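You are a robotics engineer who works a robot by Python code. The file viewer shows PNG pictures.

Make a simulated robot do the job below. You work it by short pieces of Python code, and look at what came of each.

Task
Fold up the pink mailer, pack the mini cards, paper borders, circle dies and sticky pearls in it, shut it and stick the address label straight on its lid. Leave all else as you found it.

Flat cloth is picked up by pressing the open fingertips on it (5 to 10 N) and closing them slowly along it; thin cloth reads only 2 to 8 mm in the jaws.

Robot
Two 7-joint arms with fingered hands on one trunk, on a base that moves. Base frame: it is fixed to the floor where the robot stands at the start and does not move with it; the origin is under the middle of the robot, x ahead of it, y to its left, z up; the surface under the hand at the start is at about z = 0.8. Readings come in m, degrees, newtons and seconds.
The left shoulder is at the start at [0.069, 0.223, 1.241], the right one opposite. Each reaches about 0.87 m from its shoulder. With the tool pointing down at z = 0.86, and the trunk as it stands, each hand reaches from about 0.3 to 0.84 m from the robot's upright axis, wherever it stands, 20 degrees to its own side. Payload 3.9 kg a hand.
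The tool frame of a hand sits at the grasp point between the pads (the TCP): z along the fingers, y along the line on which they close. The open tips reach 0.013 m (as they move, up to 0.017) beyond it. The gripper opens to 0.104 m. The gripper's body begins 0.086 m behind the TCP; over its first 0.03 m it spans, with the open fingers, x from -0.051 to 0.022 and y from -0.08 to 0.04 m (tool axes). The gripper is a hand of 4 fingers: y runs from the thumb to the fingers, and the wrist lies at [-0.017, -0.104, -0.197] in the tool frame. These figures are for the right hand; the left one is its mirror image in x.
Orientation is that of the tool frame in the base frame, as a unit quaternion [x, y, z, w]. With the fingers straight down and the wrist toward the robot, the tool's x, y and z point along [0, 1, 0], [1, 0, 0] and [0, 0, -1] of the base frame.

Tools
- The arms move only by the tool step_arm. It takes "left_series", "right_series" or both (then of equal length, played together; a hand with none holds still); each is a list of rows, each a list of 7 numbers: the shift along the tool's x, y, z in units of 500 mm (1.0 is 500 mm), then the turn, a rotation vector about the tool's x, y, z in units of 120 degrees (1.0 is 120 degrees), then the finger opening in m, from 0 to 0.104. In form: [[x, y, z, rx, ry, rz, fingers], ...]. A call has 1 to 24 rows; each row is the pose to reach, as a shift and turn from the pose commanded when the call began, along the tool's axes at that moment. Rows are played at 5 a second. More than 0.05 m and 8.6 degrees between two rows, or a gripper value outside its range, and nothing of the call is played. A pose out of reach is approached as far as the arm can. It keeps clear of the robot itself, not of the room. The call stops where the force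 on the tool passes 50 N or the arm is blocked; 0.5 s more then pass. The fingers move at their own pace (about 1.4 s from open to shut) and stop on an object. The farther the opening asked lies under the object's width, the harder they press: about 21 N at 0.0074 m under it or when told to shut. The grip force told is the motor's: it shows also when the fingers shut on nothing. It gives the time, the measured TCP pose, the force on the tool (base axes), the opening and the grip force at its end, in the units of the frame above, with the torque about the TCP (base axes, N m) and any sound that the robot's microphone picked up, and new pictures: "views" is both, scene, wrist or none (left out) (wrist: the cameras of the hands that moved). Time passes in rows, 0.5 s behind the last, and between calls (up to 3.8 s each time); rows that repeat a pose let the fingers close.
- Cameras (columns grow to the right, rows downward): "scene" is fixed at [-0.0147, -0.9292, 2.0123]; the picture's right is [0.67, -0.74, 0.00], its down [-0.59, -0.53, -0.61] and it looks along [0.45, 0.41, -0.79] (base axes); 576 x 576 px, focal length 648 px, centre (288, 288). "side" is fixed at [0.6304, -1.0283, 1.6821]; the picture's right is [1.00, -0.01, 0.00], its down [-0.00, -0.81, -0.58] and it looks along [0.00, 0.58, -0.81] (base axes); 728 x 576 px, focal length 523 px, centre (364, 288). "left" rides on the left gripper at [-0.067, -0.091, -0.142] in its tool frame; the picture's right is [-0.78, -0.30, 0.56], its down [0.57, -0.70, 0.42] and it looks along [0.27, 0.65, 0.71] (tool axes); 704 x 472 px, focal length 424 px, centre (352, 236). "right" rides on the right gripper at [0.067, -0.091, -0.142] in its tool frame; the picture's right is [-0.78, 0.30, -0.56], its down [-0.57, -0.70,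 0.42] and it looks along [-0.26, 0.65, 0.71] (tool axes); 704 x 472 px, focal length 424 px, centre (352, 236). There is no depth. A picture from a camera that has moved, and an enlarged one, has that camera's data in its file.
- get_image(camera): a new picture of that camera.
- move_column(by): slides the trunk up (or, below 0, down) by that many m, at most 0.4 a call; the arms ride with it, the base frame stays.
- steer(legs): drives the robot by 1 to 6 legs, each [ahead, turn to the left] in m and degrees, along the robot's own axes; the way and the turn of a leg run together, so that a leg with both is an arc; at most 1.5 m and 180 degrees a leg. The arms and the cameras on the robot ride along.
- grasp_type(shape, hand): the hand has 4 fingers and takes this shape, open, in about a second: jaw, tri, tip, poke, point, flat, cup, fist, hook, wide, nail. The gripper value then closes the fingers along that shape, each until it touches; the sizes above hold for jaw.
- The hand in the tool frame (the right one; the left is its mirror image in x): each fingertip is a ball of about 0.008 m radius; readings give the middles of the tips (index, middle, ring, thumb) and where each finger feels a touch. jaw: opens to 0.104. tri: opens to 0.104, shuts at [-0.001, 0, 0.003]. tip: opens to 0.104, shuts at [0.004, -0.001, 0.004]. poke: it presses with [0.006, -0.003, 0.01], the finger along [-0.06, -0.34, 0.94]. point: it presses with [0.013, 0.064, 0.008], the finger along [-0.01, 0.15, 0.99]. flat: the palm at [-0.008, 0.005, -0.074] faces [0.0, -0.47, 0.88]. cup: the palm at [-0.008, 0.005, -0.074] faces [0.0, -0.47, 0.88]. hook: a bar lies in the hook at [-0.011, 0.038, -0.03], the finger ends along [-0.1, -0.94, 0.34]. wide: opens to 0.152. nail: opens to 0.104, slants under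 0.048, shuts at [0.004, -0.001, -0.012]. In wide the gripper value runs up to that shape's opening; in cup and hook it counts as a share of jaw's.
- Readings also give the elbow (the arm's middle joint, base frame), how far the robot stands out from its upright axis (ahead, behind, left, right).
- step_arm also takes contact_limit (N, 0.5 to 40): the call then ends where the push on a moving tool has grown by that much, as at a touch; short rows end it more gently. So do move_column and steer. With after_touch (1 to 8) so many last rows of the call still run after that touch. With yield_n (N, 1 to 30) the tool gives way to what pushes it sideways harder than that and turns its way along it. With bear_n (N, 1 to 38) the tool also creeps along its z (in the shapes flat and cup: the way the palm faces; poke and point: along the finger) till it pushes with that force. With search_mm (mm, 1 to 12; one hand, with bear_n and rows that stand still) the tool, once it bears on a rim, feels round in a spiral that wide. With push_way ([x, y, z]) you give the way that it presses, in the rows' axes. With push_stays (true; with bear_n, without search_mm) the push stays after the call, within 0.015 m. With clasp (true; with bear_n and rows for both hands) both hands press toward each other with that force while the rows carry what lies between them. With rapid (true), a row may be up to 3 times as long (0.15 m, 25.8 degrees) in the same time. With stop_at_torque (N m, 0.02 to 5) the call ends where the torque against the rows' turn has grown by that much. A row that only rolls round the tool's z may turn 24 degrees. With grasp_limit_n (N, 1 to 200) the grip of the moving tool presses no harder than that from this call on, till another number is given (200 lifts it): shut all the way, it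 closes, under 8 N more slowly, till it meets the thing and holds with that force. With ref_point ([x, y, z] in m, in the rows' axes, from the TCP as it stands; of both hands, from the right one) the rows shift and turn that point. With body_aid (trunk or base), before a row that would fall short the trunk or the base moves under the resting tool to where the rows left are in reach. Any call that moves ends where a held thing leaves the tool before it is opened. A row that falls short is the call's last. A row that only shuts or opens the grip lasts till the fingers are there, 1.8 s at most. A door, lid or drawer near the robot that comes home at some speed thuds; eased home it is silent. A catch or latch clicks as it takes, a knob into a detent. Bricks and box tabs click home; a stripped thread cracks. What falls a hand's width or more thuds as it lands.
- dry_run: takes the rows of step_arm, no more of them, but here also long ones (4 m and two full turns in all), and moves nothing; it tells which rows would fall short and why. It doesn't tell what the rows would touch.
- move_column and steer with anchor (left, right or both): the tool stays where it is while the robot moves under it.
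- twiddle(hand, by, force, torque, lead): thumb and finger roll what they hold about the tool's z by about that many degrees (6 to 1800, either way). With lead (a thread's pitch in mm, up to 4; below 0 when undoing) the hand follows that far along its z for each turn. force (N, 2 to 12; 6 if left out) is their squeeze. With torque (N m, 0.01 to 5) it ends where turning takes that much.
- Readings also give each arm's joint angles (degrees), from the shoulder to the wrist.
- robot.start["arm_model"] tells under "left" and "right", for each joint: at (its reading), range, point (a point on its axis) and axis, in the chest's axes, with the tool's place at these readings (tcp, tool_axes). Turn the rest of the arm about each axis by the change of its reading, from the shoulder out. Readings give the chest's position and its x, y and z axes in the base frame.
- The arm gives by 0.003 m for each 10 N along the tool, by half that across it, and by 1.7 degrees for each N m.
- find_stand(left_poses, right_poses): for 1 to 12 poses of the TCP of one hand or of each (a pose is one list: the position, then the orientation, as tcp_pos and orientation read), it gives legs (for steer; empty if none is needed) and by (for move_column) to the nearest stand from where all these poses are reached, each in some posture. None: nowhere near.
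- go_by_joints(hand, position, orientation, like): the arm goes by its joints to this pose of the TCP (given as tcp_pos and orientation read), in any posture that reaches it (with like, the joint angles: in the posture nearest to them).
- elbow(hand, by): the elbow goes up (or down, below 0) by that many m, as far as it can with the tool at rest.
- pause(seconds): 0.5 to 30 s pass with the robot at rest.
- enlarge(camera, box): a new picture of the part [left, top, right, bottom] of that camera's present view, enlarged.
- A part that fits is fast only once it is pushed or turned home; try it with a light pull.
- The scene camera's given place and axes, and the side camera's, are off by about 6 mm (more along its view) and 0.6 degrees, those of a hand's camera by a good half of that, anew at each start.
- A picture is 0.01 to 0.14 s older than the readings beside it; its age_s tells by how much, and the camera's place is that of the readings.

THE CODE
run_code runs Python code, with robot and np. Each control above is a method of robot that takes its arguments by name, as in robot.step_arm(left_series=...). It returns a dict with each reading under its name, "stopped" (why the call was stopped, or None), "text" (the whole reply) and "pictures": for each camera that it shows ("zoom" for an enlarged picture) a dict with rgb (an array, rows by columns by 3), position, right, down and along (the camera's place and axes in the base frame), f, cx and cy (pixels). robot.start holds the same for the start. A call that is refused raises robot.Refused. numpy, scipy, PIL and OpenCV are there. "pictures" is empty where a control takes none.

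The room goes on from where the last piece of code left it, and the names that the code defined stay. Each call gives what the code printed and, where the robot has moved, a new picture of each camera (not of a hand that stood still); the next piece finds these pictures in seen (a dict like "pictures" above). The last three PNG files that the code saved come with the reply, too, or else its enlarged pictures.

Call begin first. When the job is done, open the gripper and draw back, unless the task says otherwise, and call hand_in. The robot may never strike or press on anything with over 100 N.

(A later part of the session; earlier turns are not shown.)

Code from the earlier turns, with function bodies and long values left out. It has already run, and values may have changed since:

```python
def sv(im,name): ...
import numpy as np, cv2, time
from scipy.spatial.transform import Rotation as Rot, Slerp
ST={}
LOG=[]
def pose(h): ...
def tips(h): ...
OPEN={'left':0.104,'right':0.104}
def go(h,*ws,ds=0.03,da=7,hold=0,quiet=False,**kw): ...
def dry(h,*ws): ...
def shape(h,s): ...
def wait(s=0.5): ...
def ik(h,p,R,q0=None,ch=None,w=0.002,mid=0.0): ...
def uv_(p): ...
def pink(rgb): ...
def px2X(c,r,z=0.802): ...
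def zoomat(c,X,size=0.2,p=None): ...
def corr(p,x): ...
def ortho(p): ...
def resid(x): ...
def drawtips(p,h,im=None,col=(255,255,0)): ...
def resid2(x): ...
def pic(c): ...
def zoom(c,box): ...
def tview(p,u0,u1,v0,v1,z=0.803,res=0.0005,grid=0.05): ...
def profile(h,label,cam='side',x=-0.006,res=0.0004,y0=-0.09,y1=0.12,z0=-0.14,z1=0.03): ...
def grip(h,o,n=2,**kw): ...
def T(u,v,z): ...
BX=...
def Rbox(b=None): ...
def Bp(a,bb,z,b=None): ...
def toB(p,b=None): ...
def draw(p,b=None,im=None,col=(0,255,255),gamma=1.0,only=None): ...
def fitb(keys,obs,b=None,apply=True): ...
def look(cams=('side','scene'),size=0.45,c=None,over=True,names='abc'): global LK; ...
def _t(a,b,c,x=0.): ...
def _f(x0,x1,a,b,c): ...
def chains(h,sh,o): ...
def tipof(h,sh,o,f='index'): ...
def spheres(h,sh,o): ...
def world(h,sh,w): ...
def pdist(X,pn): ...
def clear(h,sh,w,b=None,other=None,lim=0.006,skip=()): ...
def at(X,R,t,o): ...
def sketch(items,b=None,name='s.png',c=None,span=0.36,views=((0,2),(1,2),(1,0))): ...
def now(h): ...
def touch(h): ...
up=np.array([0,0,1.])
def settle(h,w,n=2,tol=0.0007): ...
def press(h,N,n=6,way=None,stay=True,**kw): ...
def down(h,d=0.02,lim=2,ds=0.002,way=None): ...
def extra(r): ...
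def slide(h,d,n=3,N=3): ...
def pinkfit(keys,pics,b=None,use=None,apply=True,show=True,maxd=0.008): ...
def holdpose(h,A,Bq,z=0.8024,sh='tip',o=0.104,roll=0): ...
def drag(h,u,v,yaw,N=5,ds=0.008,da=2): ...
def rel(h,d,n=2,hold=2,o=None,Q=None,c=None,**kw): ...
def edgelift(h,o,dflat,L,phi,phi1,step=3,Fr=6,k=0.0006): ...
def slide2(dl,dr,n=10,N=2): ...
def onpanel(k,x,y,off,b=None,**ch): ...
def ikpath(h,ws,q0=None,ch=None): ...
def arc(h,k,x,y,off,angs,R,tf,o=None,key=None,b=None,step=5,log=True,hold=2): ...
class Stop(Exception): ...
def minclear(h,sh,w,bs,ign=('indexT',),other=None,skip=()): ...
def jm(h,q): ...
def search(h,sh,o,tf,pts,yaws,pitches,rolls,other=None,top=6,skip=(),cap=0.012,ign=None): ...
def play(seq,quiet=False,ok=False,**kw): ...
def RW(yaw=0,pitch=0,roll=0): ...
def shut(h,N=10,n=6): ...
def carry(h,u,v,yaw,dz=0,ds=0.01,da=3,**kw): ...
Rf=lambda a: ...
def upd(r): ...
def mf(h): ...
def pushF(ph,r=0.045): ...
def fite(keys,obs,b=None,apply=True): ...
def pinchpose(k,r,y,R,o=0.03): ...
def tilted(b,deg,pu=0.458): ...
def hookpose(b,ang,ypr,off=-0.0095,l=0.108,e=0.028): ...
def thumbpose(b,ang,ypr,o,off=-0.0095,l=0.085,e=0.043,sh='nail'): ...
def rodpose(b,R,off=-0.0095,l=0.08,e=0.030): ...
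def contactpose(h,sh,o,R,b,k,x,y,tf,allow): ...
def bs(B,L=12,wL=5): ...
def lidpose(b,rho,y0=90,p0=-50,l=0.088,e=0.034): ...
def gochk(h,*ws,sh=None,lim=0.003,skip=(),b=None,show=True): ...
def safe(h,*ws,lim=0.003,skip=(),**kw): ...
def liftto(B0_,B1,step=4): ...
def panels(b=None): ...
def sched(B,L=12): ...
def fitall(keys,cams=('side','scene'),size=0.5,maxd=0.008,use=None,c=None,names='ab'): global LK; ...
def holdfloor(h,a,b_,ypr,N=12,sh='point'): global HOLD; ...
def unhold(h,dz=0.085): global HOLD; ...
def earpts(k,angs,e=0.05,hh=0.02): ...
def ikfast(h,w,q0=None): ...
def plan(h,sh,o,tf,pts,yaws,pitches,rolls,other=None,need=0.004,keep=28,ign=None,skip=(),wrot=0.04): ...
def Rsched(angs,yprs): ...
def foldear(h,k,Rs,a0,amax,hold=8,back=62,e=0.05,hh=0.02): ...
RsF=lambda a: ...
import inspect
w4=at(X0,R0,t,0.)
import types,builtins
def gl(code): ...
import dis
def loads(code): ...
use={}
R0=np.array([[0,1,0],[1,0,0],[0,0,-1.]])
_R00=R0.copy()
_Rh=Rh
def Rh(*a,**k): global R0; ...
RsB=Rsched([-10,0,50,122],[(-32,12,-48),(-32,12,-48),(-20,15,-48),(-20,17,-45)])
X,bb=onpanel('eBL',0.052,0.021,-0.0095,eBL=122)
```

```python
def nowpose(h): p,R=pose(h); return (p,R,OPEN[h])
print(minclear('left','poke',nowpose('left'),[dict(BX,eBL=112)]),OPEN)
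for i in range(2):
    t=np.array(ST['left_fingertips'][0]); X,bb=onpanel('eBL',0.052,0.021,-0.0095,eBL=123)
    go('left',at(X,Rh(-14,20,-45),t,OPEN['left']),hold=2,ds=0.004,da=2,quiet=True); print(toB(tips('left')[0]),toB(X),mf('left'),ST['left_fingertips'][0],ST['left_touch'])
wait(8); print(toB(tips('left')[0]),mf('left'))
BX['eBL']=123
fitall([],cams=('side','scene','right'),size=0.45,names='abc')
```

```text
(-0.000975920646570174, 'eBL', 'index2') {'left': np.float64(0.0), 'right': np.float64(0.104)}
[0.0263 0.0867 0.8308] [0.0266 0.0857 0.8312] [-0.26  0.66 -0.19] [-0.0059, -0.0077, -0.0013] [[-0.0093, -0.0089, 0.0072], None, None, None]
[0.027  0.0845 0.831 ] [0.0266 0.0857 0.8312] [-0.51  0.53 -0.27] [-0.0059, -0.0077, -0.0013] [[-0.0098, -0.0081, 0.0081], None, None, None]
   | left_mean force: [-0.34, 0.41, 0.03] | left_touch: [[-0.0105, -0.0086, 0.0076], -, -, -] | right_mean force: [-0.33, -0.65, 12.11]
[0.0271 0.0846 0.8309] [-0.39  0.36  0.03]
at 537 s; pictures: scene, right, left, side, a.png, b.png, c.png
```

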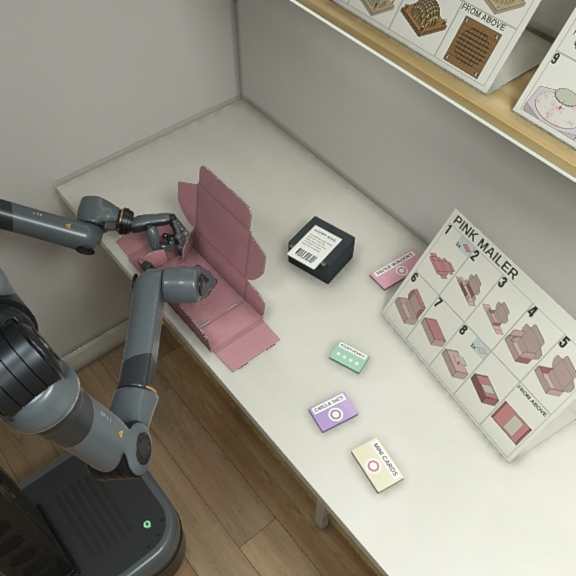

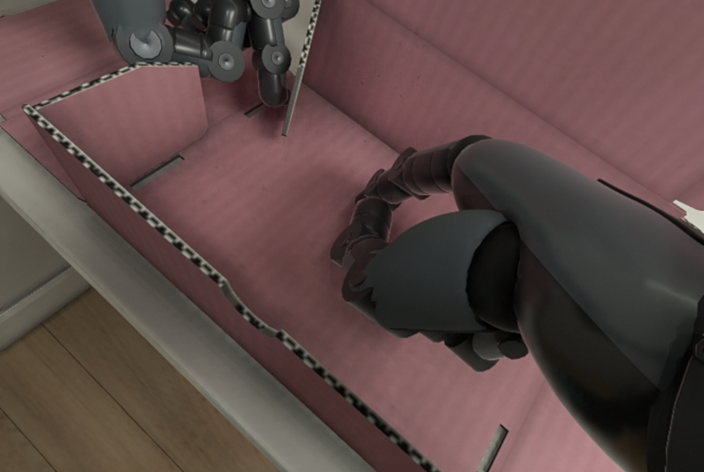

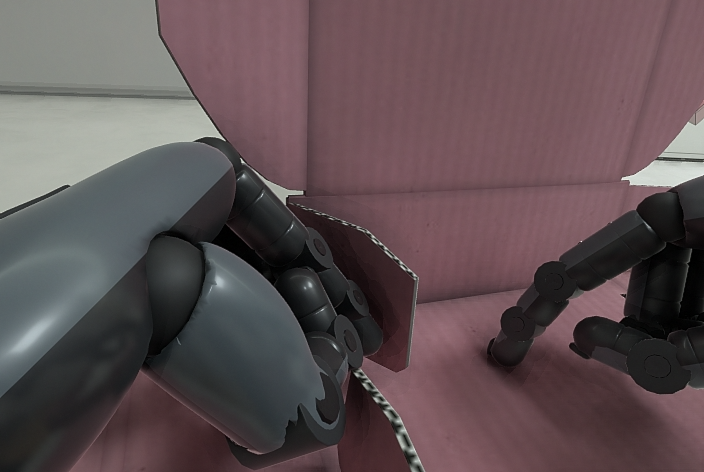

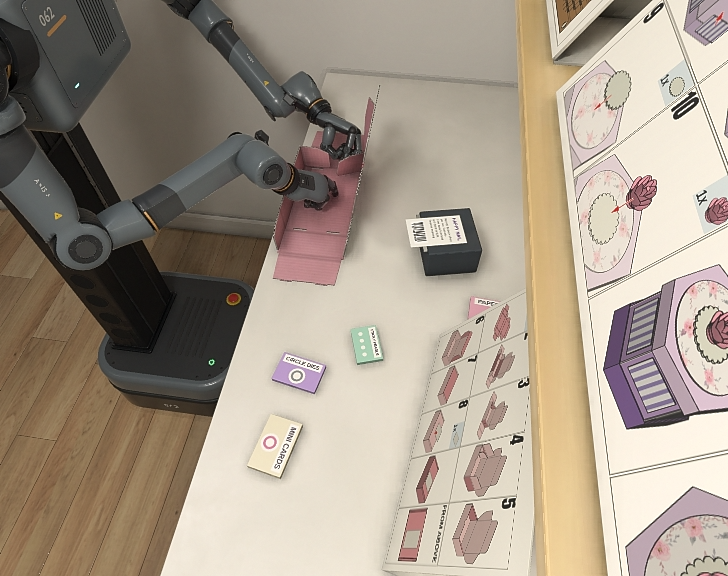

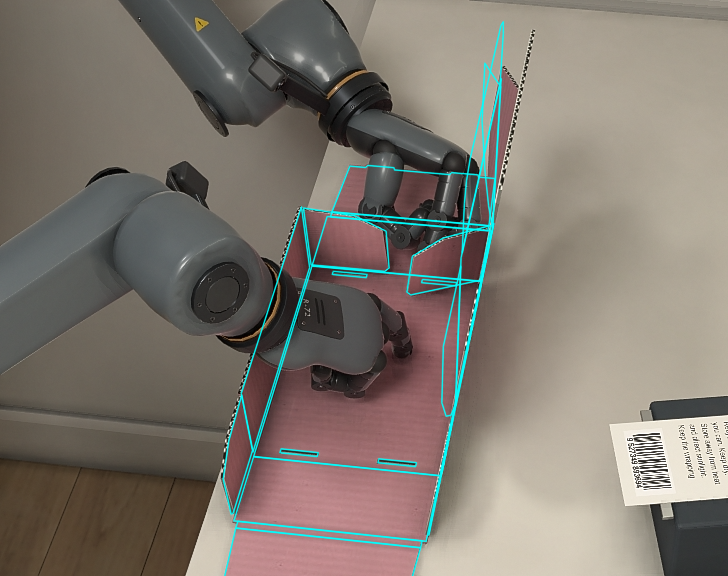

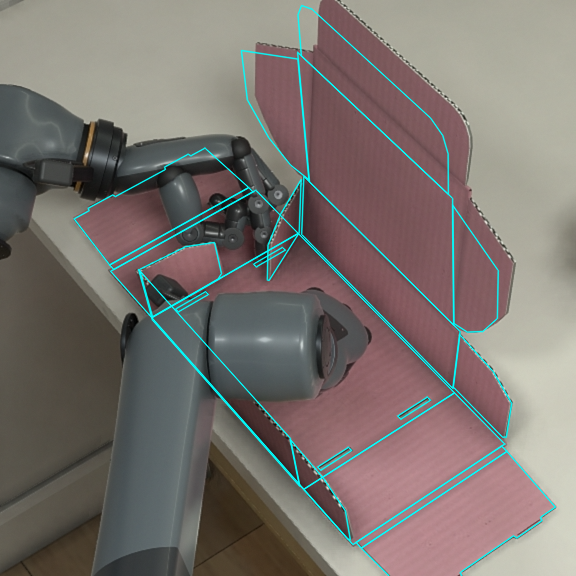

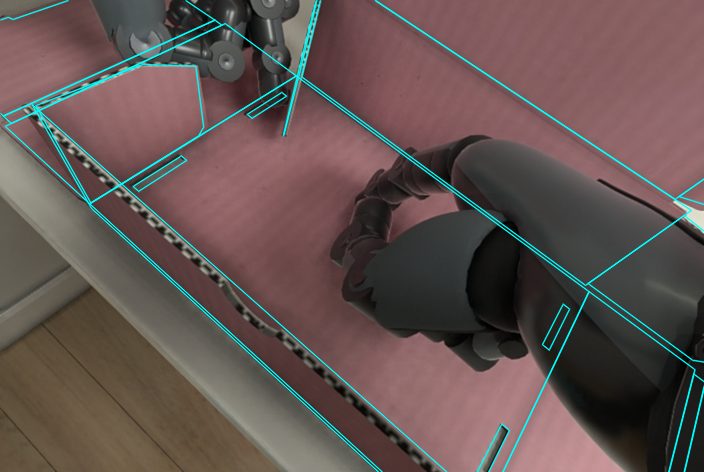

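```python
t=np.array(ST['left_fingertips'][0])
ws=[at(onpanel('eBL',0.052,0.021,-0.0095,eBL=a)[0],Rh(-14,20,-45),t,0.) for a in (112,100,90,80,70)]
go('left',*ws,hold=1,quiet=True)
p,R=pose('left'); BX['eBL']=90
safe('left',(p+Rbox()[:,1]*0.03+up*0.01,R),(p+Rbox()[:,1]*0.03+up*0.07-Rbox()[:,0]*0.03,R),lim=0.0,hold=1)
BX['L']=1
fitall(['L','B','T','wL','wR','eBL','eFL'],cams=('side','scene','right'),size=0.45,names='abc')
print(ST['left_fingertips'],ST['left_joint angles'],uv_(ST['left_elbow']))
```

```text
path clearance left 23.6 ('iL', 'ring2')
{'L': -2.4066, 'B': 82.8213, 'T': 0.027, 'wL': 17.1252, 'wR': -0.6998, 'eBL': 97.8512, 'eFL': 94.8092} n 408 med 0.34
[[-0.0067, 0.001, 0.0036], [0.011, -0.0044, -0.0464], [0.0303, -0.0069, -0.0539], [-0.0068, -0.0027, -0.0406]] [-1.7, 71.8, -41.1, 107.2, 28.7, 10.1, 73.9] [0.1351 0.3542 1.1627]
at 540 s; pictures: scene, left, side, a.png, b.png, c.png
```

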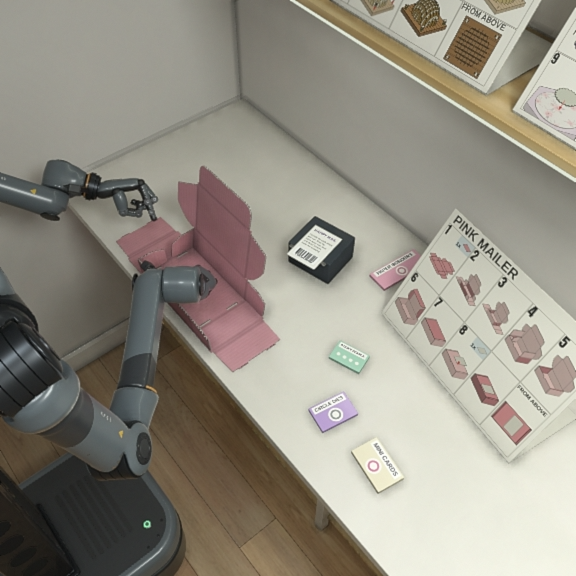

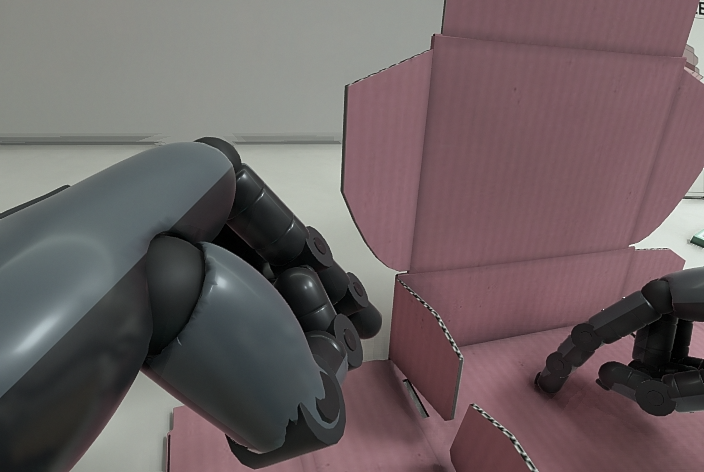

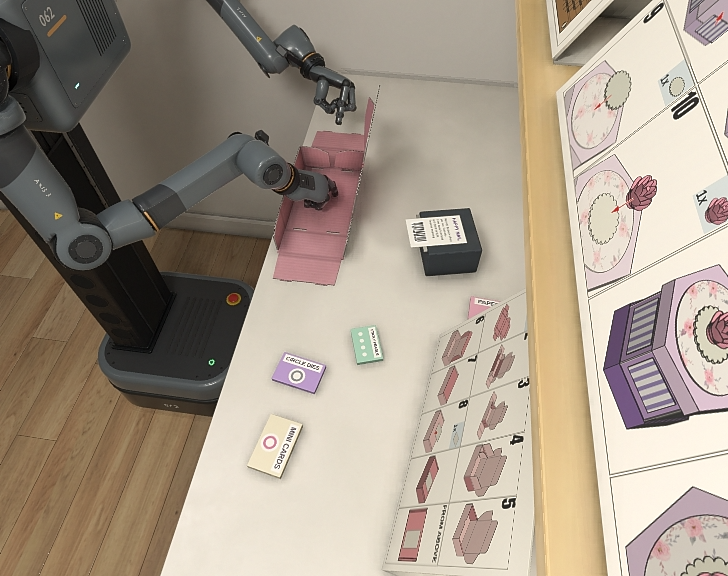

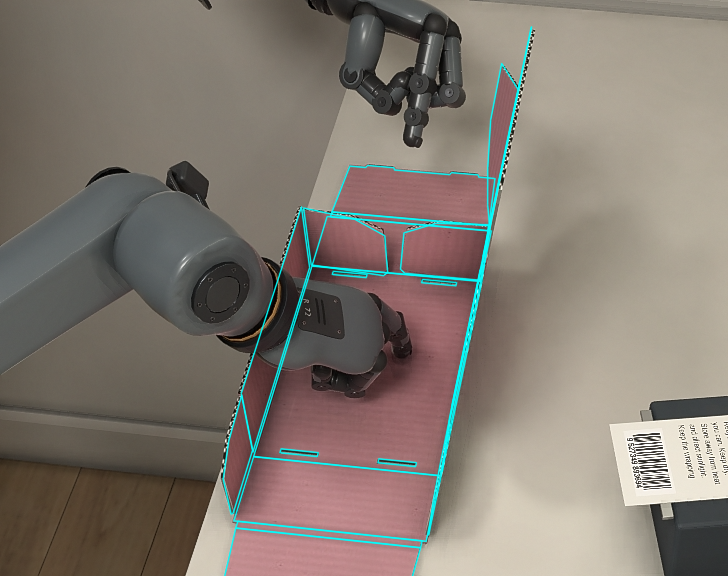

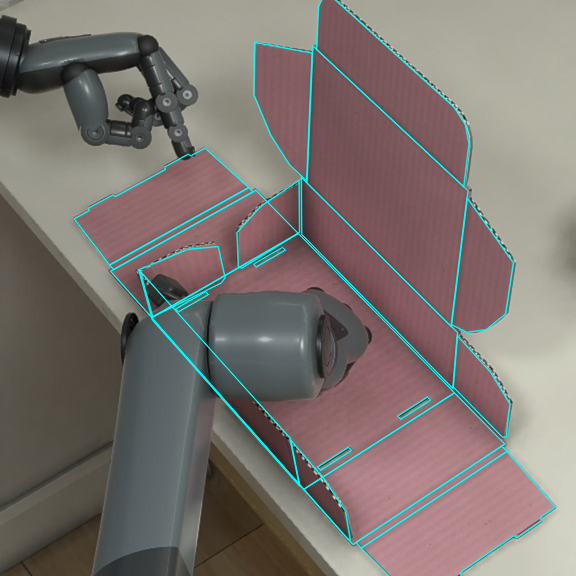

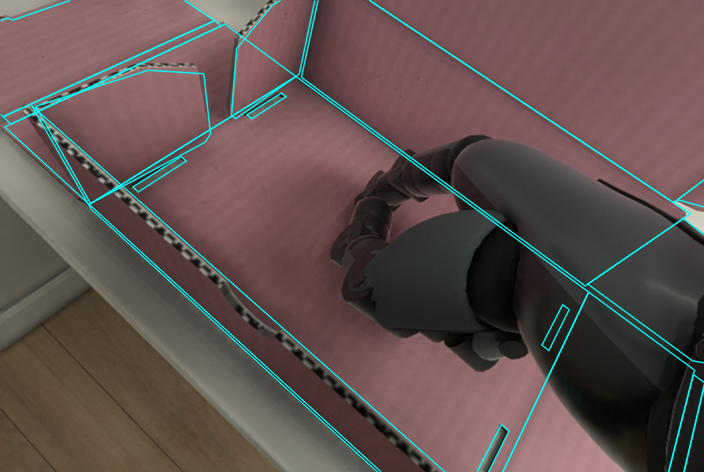

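```python
BX.update(eFL=92,F=88.5)
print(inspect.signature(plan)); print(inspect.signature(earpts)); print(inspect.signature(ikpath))
unhold('right')
p,R=pose('right')
w=at(Bp(-0.06,-0.20,0.91),Rh(25,30,15),tipof('right','poke',0.0),0.104)
safe('right',(p+up*0.02,R),(Bp(-0.07,-0.17,0.93),Rh(20,5,15)),w,lim=0.01)
shape('right','poke'); print(OPEN, ST['right_fingertips'],ST['right_joint angles'])
shape('left','point'); print(OPEN, ST['left_fingertips'])
R=Rh(-15,-10,-20); t=np.array(ST['left_fingertips'][0]); w=at(Bp(0.02,0.0,0.8104),R,t,OPEN['left'])
print(minclear('left','point',w,[BX],other=[now('right')])); q,e1,e2,pp=ik('left',w[0],w[1],mid=0.15); print(np.round(q),e1,e2,uv_(pp[3]))
gochk('left',(w[0]+up*0.085,R),lim=-1)
```

```text
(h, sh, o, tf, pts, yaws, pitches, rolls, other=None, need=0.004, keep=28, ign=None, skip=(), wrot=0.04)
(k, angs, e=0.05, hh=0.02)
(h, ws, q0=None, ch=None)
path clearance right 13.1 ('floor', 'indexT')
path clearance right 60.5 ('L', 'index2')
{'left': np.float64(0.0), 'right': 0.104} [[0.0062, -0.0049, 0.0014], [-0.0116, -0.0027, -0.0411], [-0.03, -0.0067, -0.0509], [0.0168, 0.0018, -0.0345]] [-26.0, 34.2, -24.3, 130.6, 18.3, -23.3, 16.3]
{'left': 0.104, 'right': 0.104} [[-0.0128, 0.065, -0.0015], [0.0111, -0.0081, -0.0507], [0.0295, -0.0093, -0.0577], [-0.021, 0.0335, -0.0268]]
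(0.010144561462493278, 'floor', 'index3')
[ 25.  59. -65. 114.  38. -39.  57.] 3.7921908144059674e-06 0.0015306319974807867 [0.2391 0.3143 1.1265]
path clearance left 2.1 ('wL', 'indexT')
at 548 s; pictures: scene, right, side
```

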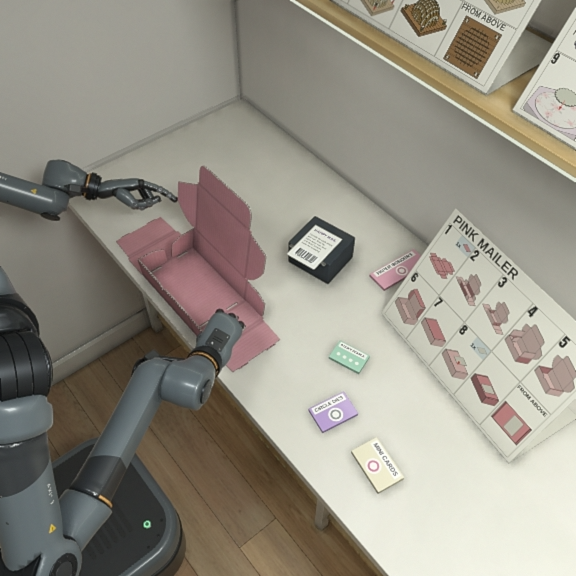

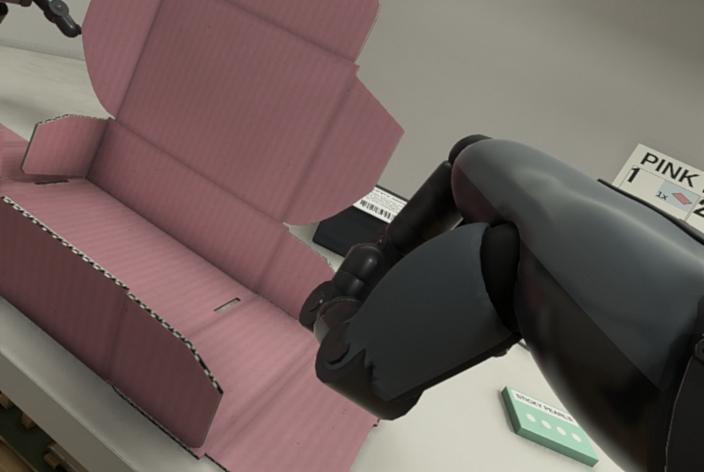

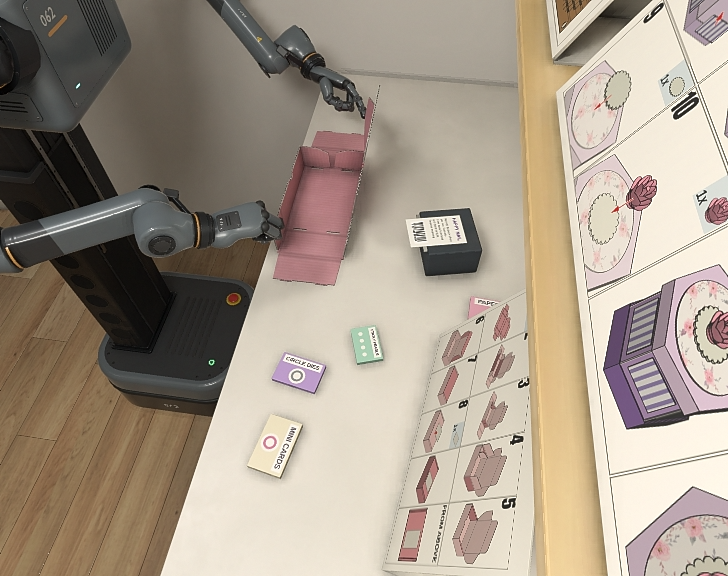

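```python
p,R=pose('left'); a_=Rbox()[:,0]; b_=Rbox()[:,1]
Rl=Rh(-15,-10,-20); t=np.array(ST['left_fingertips'][0]); w=at(Bp(0.02,0.015,0.8104),Rl,t,OPEN['left'])
safe('left',(p-a_*0.035+up*0.015,R),(w[0]+up*0.10-a_*0.01,Rl),lim=0.004)
holdfloor('left',0.02,0.015,(-15,-10,-20))
print(ST['left_joint angles'],uv_(ST['left_elbow']))
tR_=np.array(ST['right_fingertips'][0])
for a in (-8,20,50,80,105,122):
    X,bb=onpanel('eFR',0.05,0.02,-0.0095,eFR=a)
    if a<0: bb=dict(BX)
    out=[]
    for ypr in [(y,p,r) for y in (10,20,32,45) for p in (25,35,45,55) for r in (5,15,30)]:
        c=minclear('right','poke',at(X,Rh(*ypr),tR_,0.104),[bb],other=[now('left')]); out.append((round(min(c[0],0.012)*1000,1),c[1:],ypr))
    out.sort(reverse=True); print(a,out[:5])
```

```text
path clearance left 8.3 ('wL', 'indexT')
path clearance left 3.7 ('eBL', 'ring1')
   | stopped in row 6 (left hand): the force on the tool changed by as much as was asked; the commanded pose now lies on the row's line, as far along as the tool got
left p [ 0.5051 -0.0878  0.8158] F [-0.7, 0.3, -0.5] T [0.0, 0.01, -0.01] op 0.0958 gf 0.0 elb [0.2945, 0.2831, 1.1548]
   | left_mean force: [-2.68, 2.57, 9.81] | left_touch: [[-0.009, 0.0691, 0.0065], -, -, -] | right_mean force: [-0.32, 0.09, -0.05]
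left p [ 0.5059 -0.0875  0.8152] F [-4.0, 3.7, 11.3] T [-0.39, -0.6, 0.05] op 0.0958 gf 0.1 elb [0.2961, 0.2831, 1.1512]
holder tip [0.0193 0.015  0.8116]
[29.4, 63.4, -71.9, 113.1, 34.0, -31.7, 63.3] [0.2518 0.3231 1.1512]
-8 [(6.6, ('eFR', 'index2'), (10, 55, 5)), (6.4, ('eFR', 'index2'), (20, 55, 5)), (6.1, ('eFR', 'index2'), (32, 55, 5)), (6.0, ('eFR', 'index2'), (10, 55, 15)), (5.3, ('eFR', 'index2'), (20, 55, 15))]
20 [(1.5, ('eFR', 'index3'), (10, 55, 30)), (0.7, ('eFR', 'index2'), (10, 55, 15)), (0.1, ('eFR', 'index2'), (10, 55, 5)), (-0.0, ('eFR', 'index2'), (20, 55, 30)), (-0.1, ('eFR', 'index2'), (20, 55, 15))]
50 [(5.0, ('eFR', 'index3'), (10, 55, 30)), (3.8, ('eFR', 'index3'), (20, 55, 30)), (3.2, ('eFR', 'index2'), (10, 45, 30)), (2.7, ('eFR', 'index2'), (10, 55, 15)), (2.4, ('eFR', 'index3'), (32, 55, 30))]
80 [(8.5, ('eFR', 'index2'), (10, 55, 30)), (7.5, ('eFR', 'index3'), (20, 55, 30)), (7.2, ('eFR', 'index2'), (10, 45, 30)), (6.1, ('eFR', 'index3'), (32, 55, 30)), (6.1, ('eFR', 'index2'), (20, 45, 30))]
105 [(8.8, ('eFR', 'index2'), (32, 55, 30)), (7.7, ('eFR', 'index2'), (32, 45, 30)), (7.6, ('eFR', 'thumb2'), (20, 35, 30)), (7.0, ('eFR', 'index2'), (20, 25, 30)), (6.4, ('eFR', 'index2'), (32, 35, 30))]
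122 [(8.2, ('eFR', 'index2'), (45, 45, 30)), (7.7, ('eFR', 'thumb2'), (32, 25, 30)), (7.0, ('eFR', 'index2'), (45, 35, 30)), (5.7, ('eFR', 'index2'), (45, 25, 30)), (5.6, ('eFR', 'thumb2'), (32, 35, 30))]
at 556 s; pictures: scene, left, side
```

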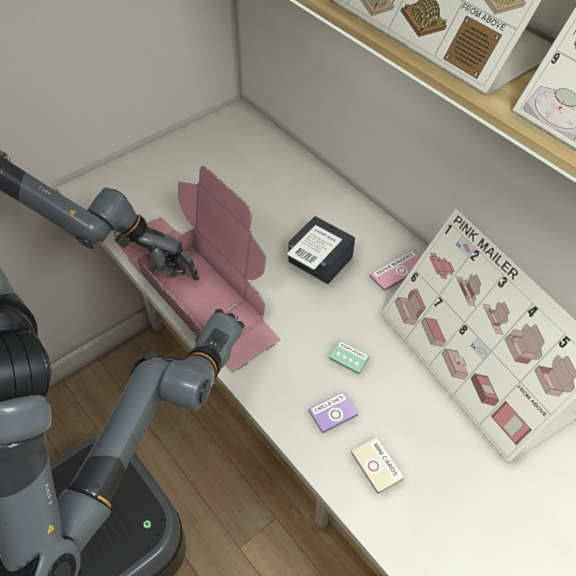

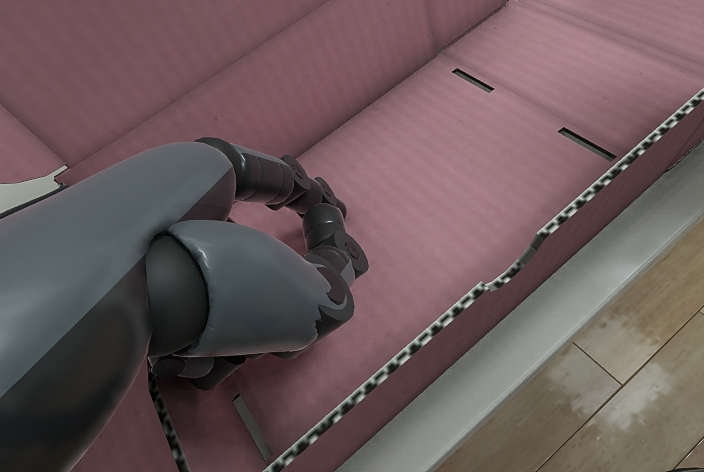

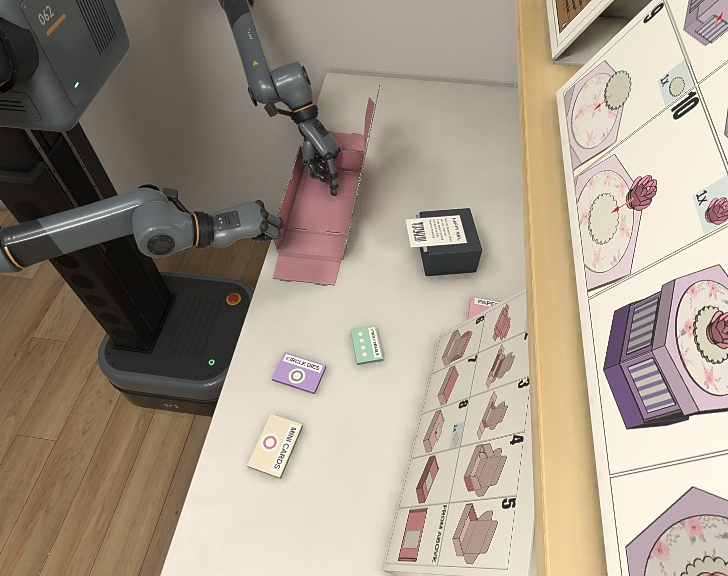

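```python
def arcm(h,k,x,y,off,angs,R,t=None,key=None,b=None,step=6,log=True,hold=2,fi=0,**kw):
    key=key or k
    for a0,a1 in zip(angs[:-1],angs[1:]):
        tt=np.array(ST[h+'_fingertips'][fi]) if t is None else t
        n=max(1,int(np.ceil(abs(a1-a0)/step))); ws=[]
        for a in np.linspace(a0,a1,n+1)[1:]:
            X,bb=onpanel(k,x,y,off,b,**{key:a}); ws.append(at(X,R(a) if callable(R) else R,tt,OPEN[h]))
        r=go(h,*ws,hold=hold,quiet=True,**kw)
        if log:
            pn=panels(bb)[k]; F=np.array(ST[h+'_mean force']); q=tips(h)[fi]-pn['o']; oh='left' if h=='right' else 'right'
            print('%s %.0f: Fn %.2f Fr %.2f M %.3f  tip r %.4f off %.4f'%(key,a1,F@pn['n'],F@pn['d'],-(F@pn['n'])*(q@pn['d'])+(F@pn['d'])*(q@pn['n']),q@pn['d'],q@pn['n']),'other',mf(oh),[i for i,t_ in enumerate(ST.get(h+'_touch') or []) if t_],np.round(ST[h+'_joint angles']))
        if r['stopped']: return r
    return r
RsFR=Rsched([-20,0,50,122],[(20,50,15),(20,50,15),(18,52,28),(35,46,30)])
ws=[]
for a in (-15,0,20,50,80,105,122):
    X,bb=onpanel('eFR',0.05,0.02,-0.0095,eFR=a); w=at(X,RsFR(a),tR_,0.104); ws.append(w)
    print(a,minclear('right','poke',w,[bb if a>=0 else BX],other=[now('left')]))
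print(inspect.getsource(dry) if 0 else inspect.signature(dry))
w0=(ws[0][0]+up*0.06-a_*0.005,ws[0][1],0.104)
gochk('right',w0,ws[0],lim=-1)
r=dry('right',w0,*ws)
```

```text
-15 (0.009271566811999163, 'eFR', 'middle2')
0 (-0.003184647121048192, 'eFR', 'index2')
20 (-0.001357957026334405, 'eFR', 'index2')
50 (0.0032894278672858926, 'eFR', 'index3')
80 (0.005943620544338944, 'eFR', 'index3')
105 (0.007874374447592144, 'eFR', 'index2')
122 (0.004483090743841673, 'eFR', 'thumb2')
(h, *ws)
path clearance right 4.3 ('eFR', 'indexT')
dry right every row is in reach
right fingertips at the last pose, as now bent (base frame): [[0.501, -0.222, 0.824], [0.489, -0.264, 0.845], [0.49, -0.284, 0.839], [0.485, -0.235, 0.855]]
at 556 s; pictures: scene, side
```

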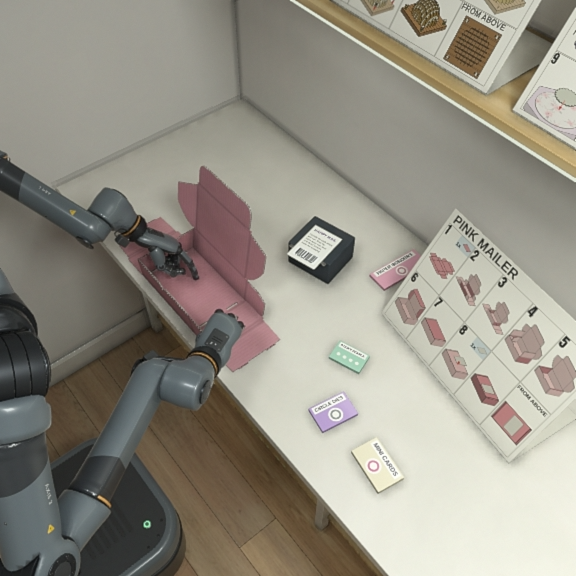

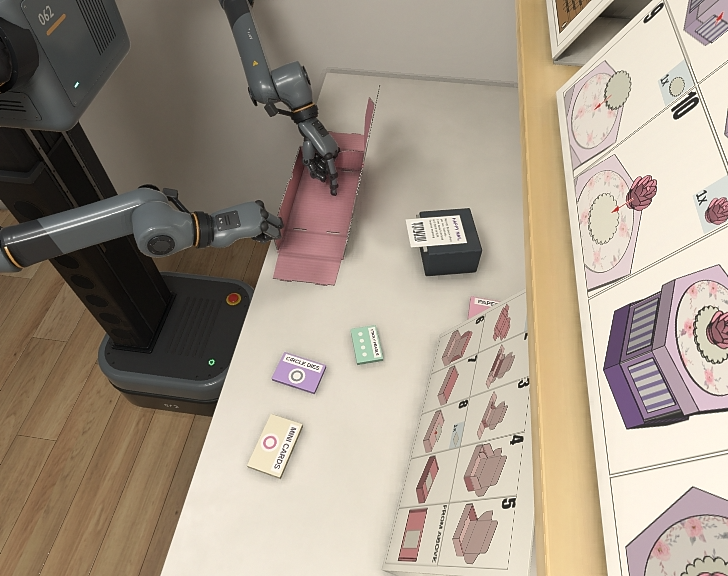

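```python
safe('right',w0,ws[0],hold=1,lim=0.003)
arcm('right','eFR',0.05,0.02,-0.0095,[-15,20,50,80,105,122],RsFR)
wait(9)
arcm('right','eFR',0.05,0.02,-0.0095,[122,65],RsFR,log=False)
BX['eFR']=90
fitall(['eFR','F'],cams=('side','scene','left'),size=0.45,names='abc')
```

```text
path clearance right 4.3 ('eFR', 'indexT')
eFR 20: Fn -0.78 Fr 0.06 M 0.038  tip r 0.0490 off -0.0127 other [-1.94  0.93 10.23] [0] [-31.  13. -30. 103.  12.  18.   6.]
eFR 50: Fn -1.10 Fr -0.45 M 0.059  tip r 0.0496 off -0.0100 other [-0.67  0.59  8.96] [0] [-26.  10. -30.  98.  16.  19.  10.]
eFR 80: Fn -0.60 Fr -0.21 M 0.030  tip r 0.0462 off -0.0114 other [-0.95  1.36  9.93] [0] [-18.  16. -34.  97.  18.  14.  16.]
eFR 105: Fn -0.81 Fr 0.20 M 0.035  tip r 0.0461 off -0.0098 other [-1.95  1.37 10.12] [0] [-13.  21. -38.  97.  19.  11.  20.]
eFR 122: Fn -1.12 Fr 0.31 M 0.054  tip r 0.0511 off -0.0114 other [-1.48  0.75 10.  ] [0] [ -7.  25. -42.  95.  21.  11.  24.]
   | left_mean force: [-1.0, 1.04, 9.71] | right_mean force: [0.29, -0.45, 0.06] | right_touch: [[0.0111, -0.0099, 0.0055], -, -, -]
{'eFR': 365.176, 'F': 90.7271} n 392 med 0.8
at 579 s; pictures: scene, right, side, a.png, b.png, c.png
```

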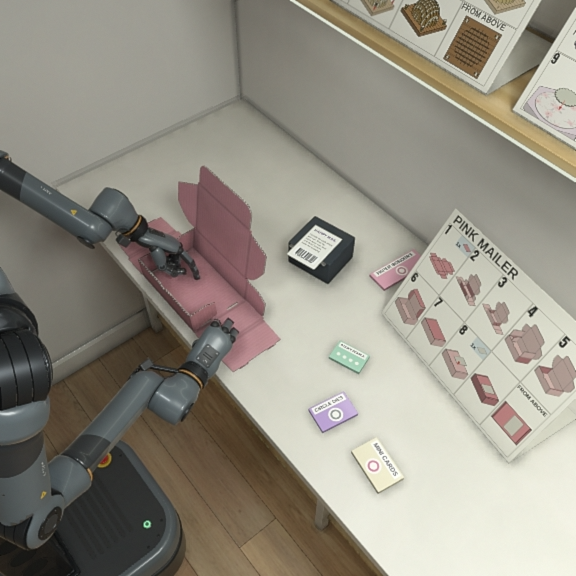

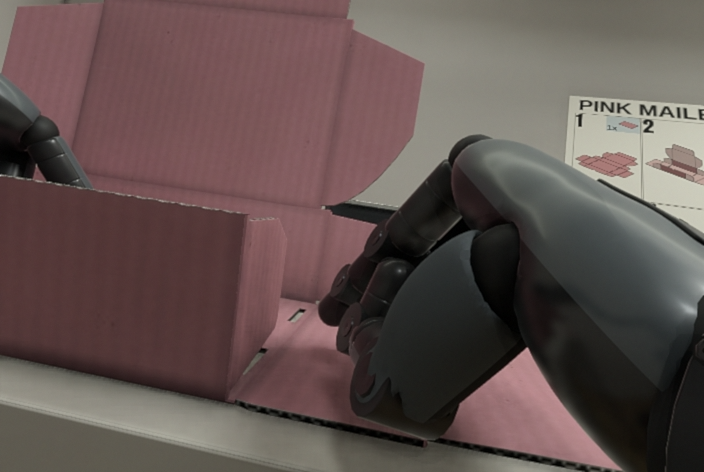

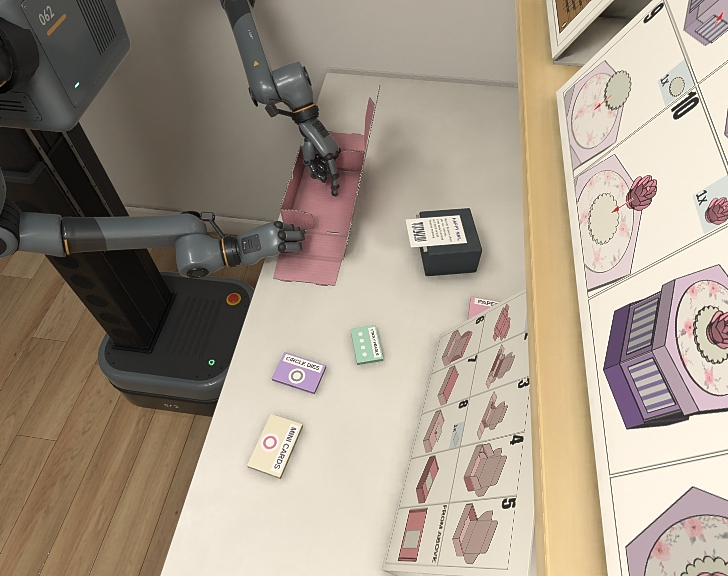

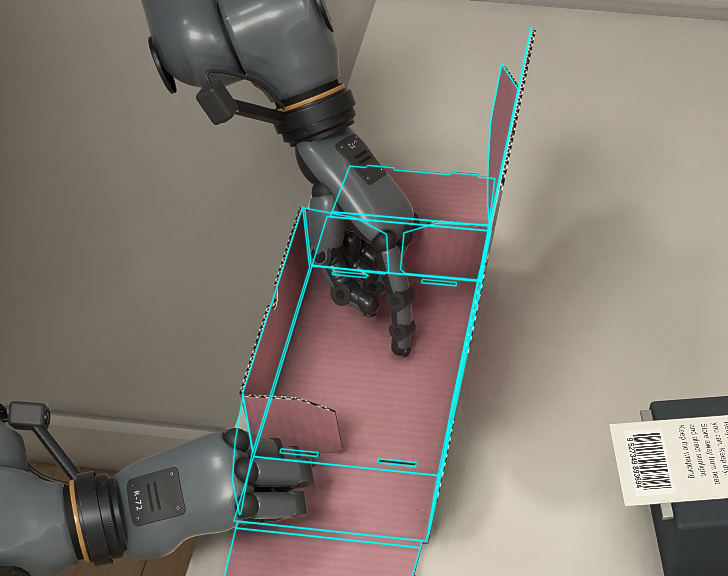

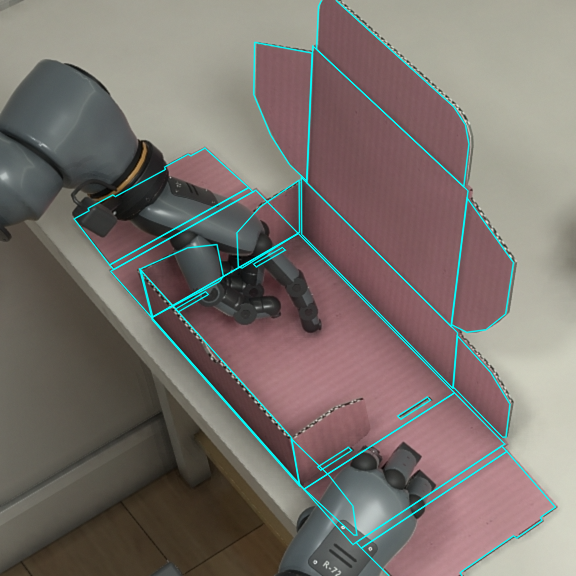

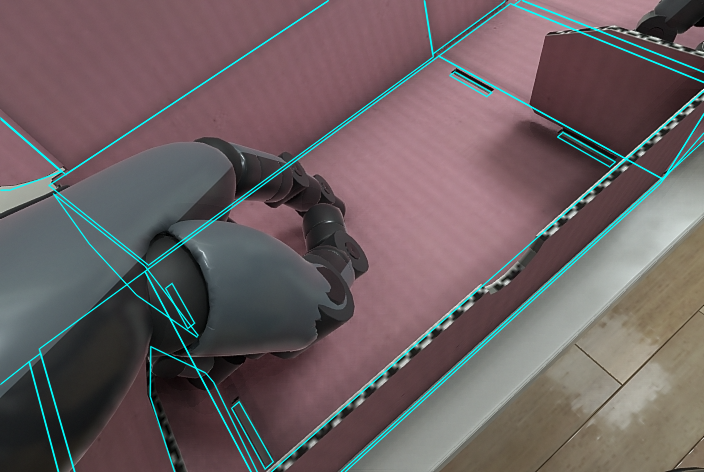

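```python
BX.update(eFR=93,F=88.5)
RsBR=Rsched([-10,0,50,122],[(32,12,48),(32,12,48),(20,15,48),(16,19,45)])
tR_=np.array(ST['right_fingertips'][0]); print(tR_)
for a in (0,20,50,80,100,112,122):
    X,bb=onpanel('eBR',0.054,0.022,-0.0095,eBR=a); w=at(X,RsBR(a),tR_,0.104)
    c=minclear('right','poke',w,[bb],other=[now('left')]); q,e1,e2,pp=ik('right',w[0],w[1],mid=0.15); print(a,round(c[0]*1000,1),c[1:],np.round(q),round(e1,4),np.round(uv_(pp[3]),2))
Xs,_=onpanel('eBR',0.055,0.023,-0.015,eBR=0); Rs_=RsBR(0)
p,R=pose('right')
w1=(p-b_*0.045+up*0.012,R,0.104)
w2=at(Xs-b_*0.05-a_*0.06+up*0.008,Rs_,tR_,0.104); w3=at(Xs-b_*0.045+up*0.003,Rs_,tR_,0.104); w4=at(Xs,Rs_,tR_,0.104)
gochk('right',w1,w2,w3,w4,lim=-1)
r=dry('right',w1,w2,w3,w4,w)
```

```text
[0.007  0.0002 0.004 ]
0 6.6 ('eBR', 'thumb2') [ 21.  20. -13.  70.  85. -56. -21.] 0.0 [ 0.25 -0.44  1.03]
20 9.1 ('eBR', 'thumb2') [ 14.  28. -23.  82.  89. -43. -13.] 0.0001 [ 0.22 -0.48  1.03]
50 10.4 ('eBR', 'index3') [  4.  28. -25.  95.  74. -32.   2.] 0.0 [ 0.17 -0.48  1.01]
80 10.1 ('eBR', 'index3') [  5.  36. -38. 100.  57. -17.  24.] 0.0 [ 0.17 -0.51  1.03]
100 9.4 ('eBR', 'index3') [  1.  29. -36. 100.  45. -19.  28.] 0.0 [ 0.15 -0.48  1.01]
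112 4.9 ('eFR', 'thumb2') [ -1.  24. -35. 100.  40. -20.  29.] 0.0 [ 0.14 -0.46  1.  ]
122 -2.4 ('eFR', 'thumb2') [ -1.  21. -34.  99.  36. -21.  29.] 0.0 [ 0.14 -0.45  1.  ]
path clearance right 6.8 ('eBR', 'indexT')
dry right every row is in reach
right fingertips at the last pose, as now bent (base frame): [[0.546, -0.226, 0.832], [0.533, -0.273, 0.851], [0.53, -0.292, 0.842], [0.533, -0.257, 0.859]]
at 579 s; pictures: scene, side
```

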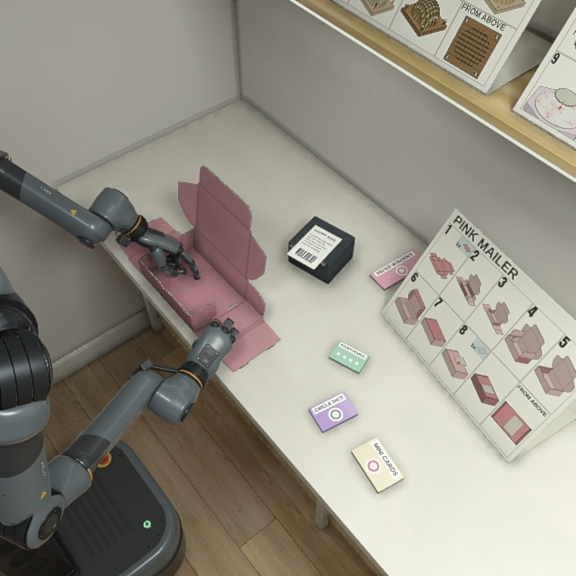

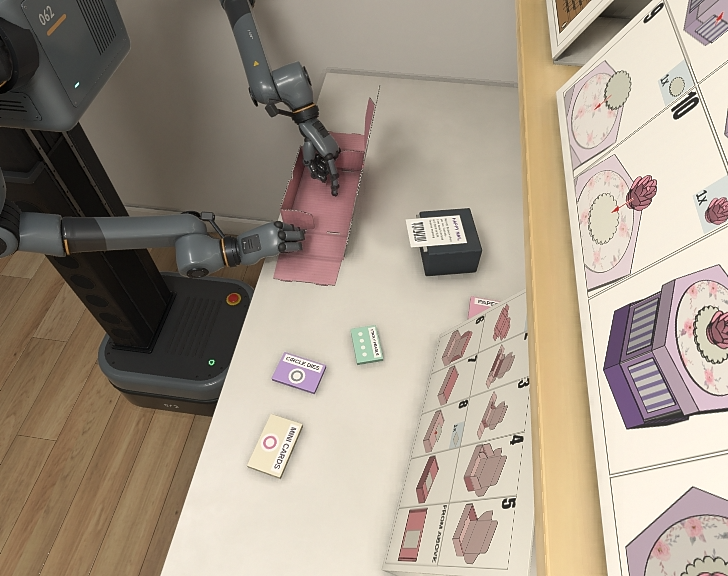

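```python
safe('right',w1,w2,w3,w4,hold=1,lim=0.003)
arcm('right','eBR',0.054,0.022,-0.0095,[-4,20,50,80,105,120],RsBR)
wait(8)
arcm('right','eBR',0.054,0.022,-0.0095,[120,68],RsBR,log=False)
BX['eBR']=93
p,R=pose('right'); safe('right',(p-b_*0.03+up*0.01,R),(p-b_*0.04+up*0.06-a_*0.04,R),lim=0.0,hold=1)
fitall([],cams=('side','scene','left'),size=0.45,names='abc')
```

```text
path clearance right 6.8 ('eBR', 'indexT')
eBR 20: Fn -0.34 Fr -0.14 M 0.019  tip r 0.0529 off -0.0095 other [-0.7   0.75  9.86] [0] [ 44.  52. -90.  78.  33.  22.  82.]
eBR 50: Fn -0.97 Fr -0.08 M 0.053  tip r 0.0541 off -0.0078 other [-1.06  0.89 10.04] [0] [ 23.  51. -65.  91.  33.   6.  69.]
eBR 80: Fn -0.57 Fr -0.41 M 0.037  tip r 0.0561 off -0.0120 other [-1.07  0.64  9.17] [0] [ 12.  44. -54.  96.  27.  -3.  64.]
eBR 105: Fn -0.59 Fr 0.28 M 0.028  tip r 0.0502 off -0.0058 other [-0.33  0.36  9.08] [0] [  7.  36. -48.  96.  20.  -9.  62.]
eBR 120: Fn -0.50 Fr -0.62 M 0.035  tip r 0.0552 off -0.0112 other [-0.43  0.24  9.11] [0] [  4.  31. -45.  96.  16. -11.  60.]
   | left_mean force: [-0.23, 0.45, 9.31] | right_mean force: [-0.18, -0.43, 0.02] | right_touch: [[0.0113, 0.0023, 0.0118], -, -, -]
path clearance right 20.5 ('iR', 'ring2')
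at 603 s; pictures: scene, right, side, a.png, b.png, c.png
```

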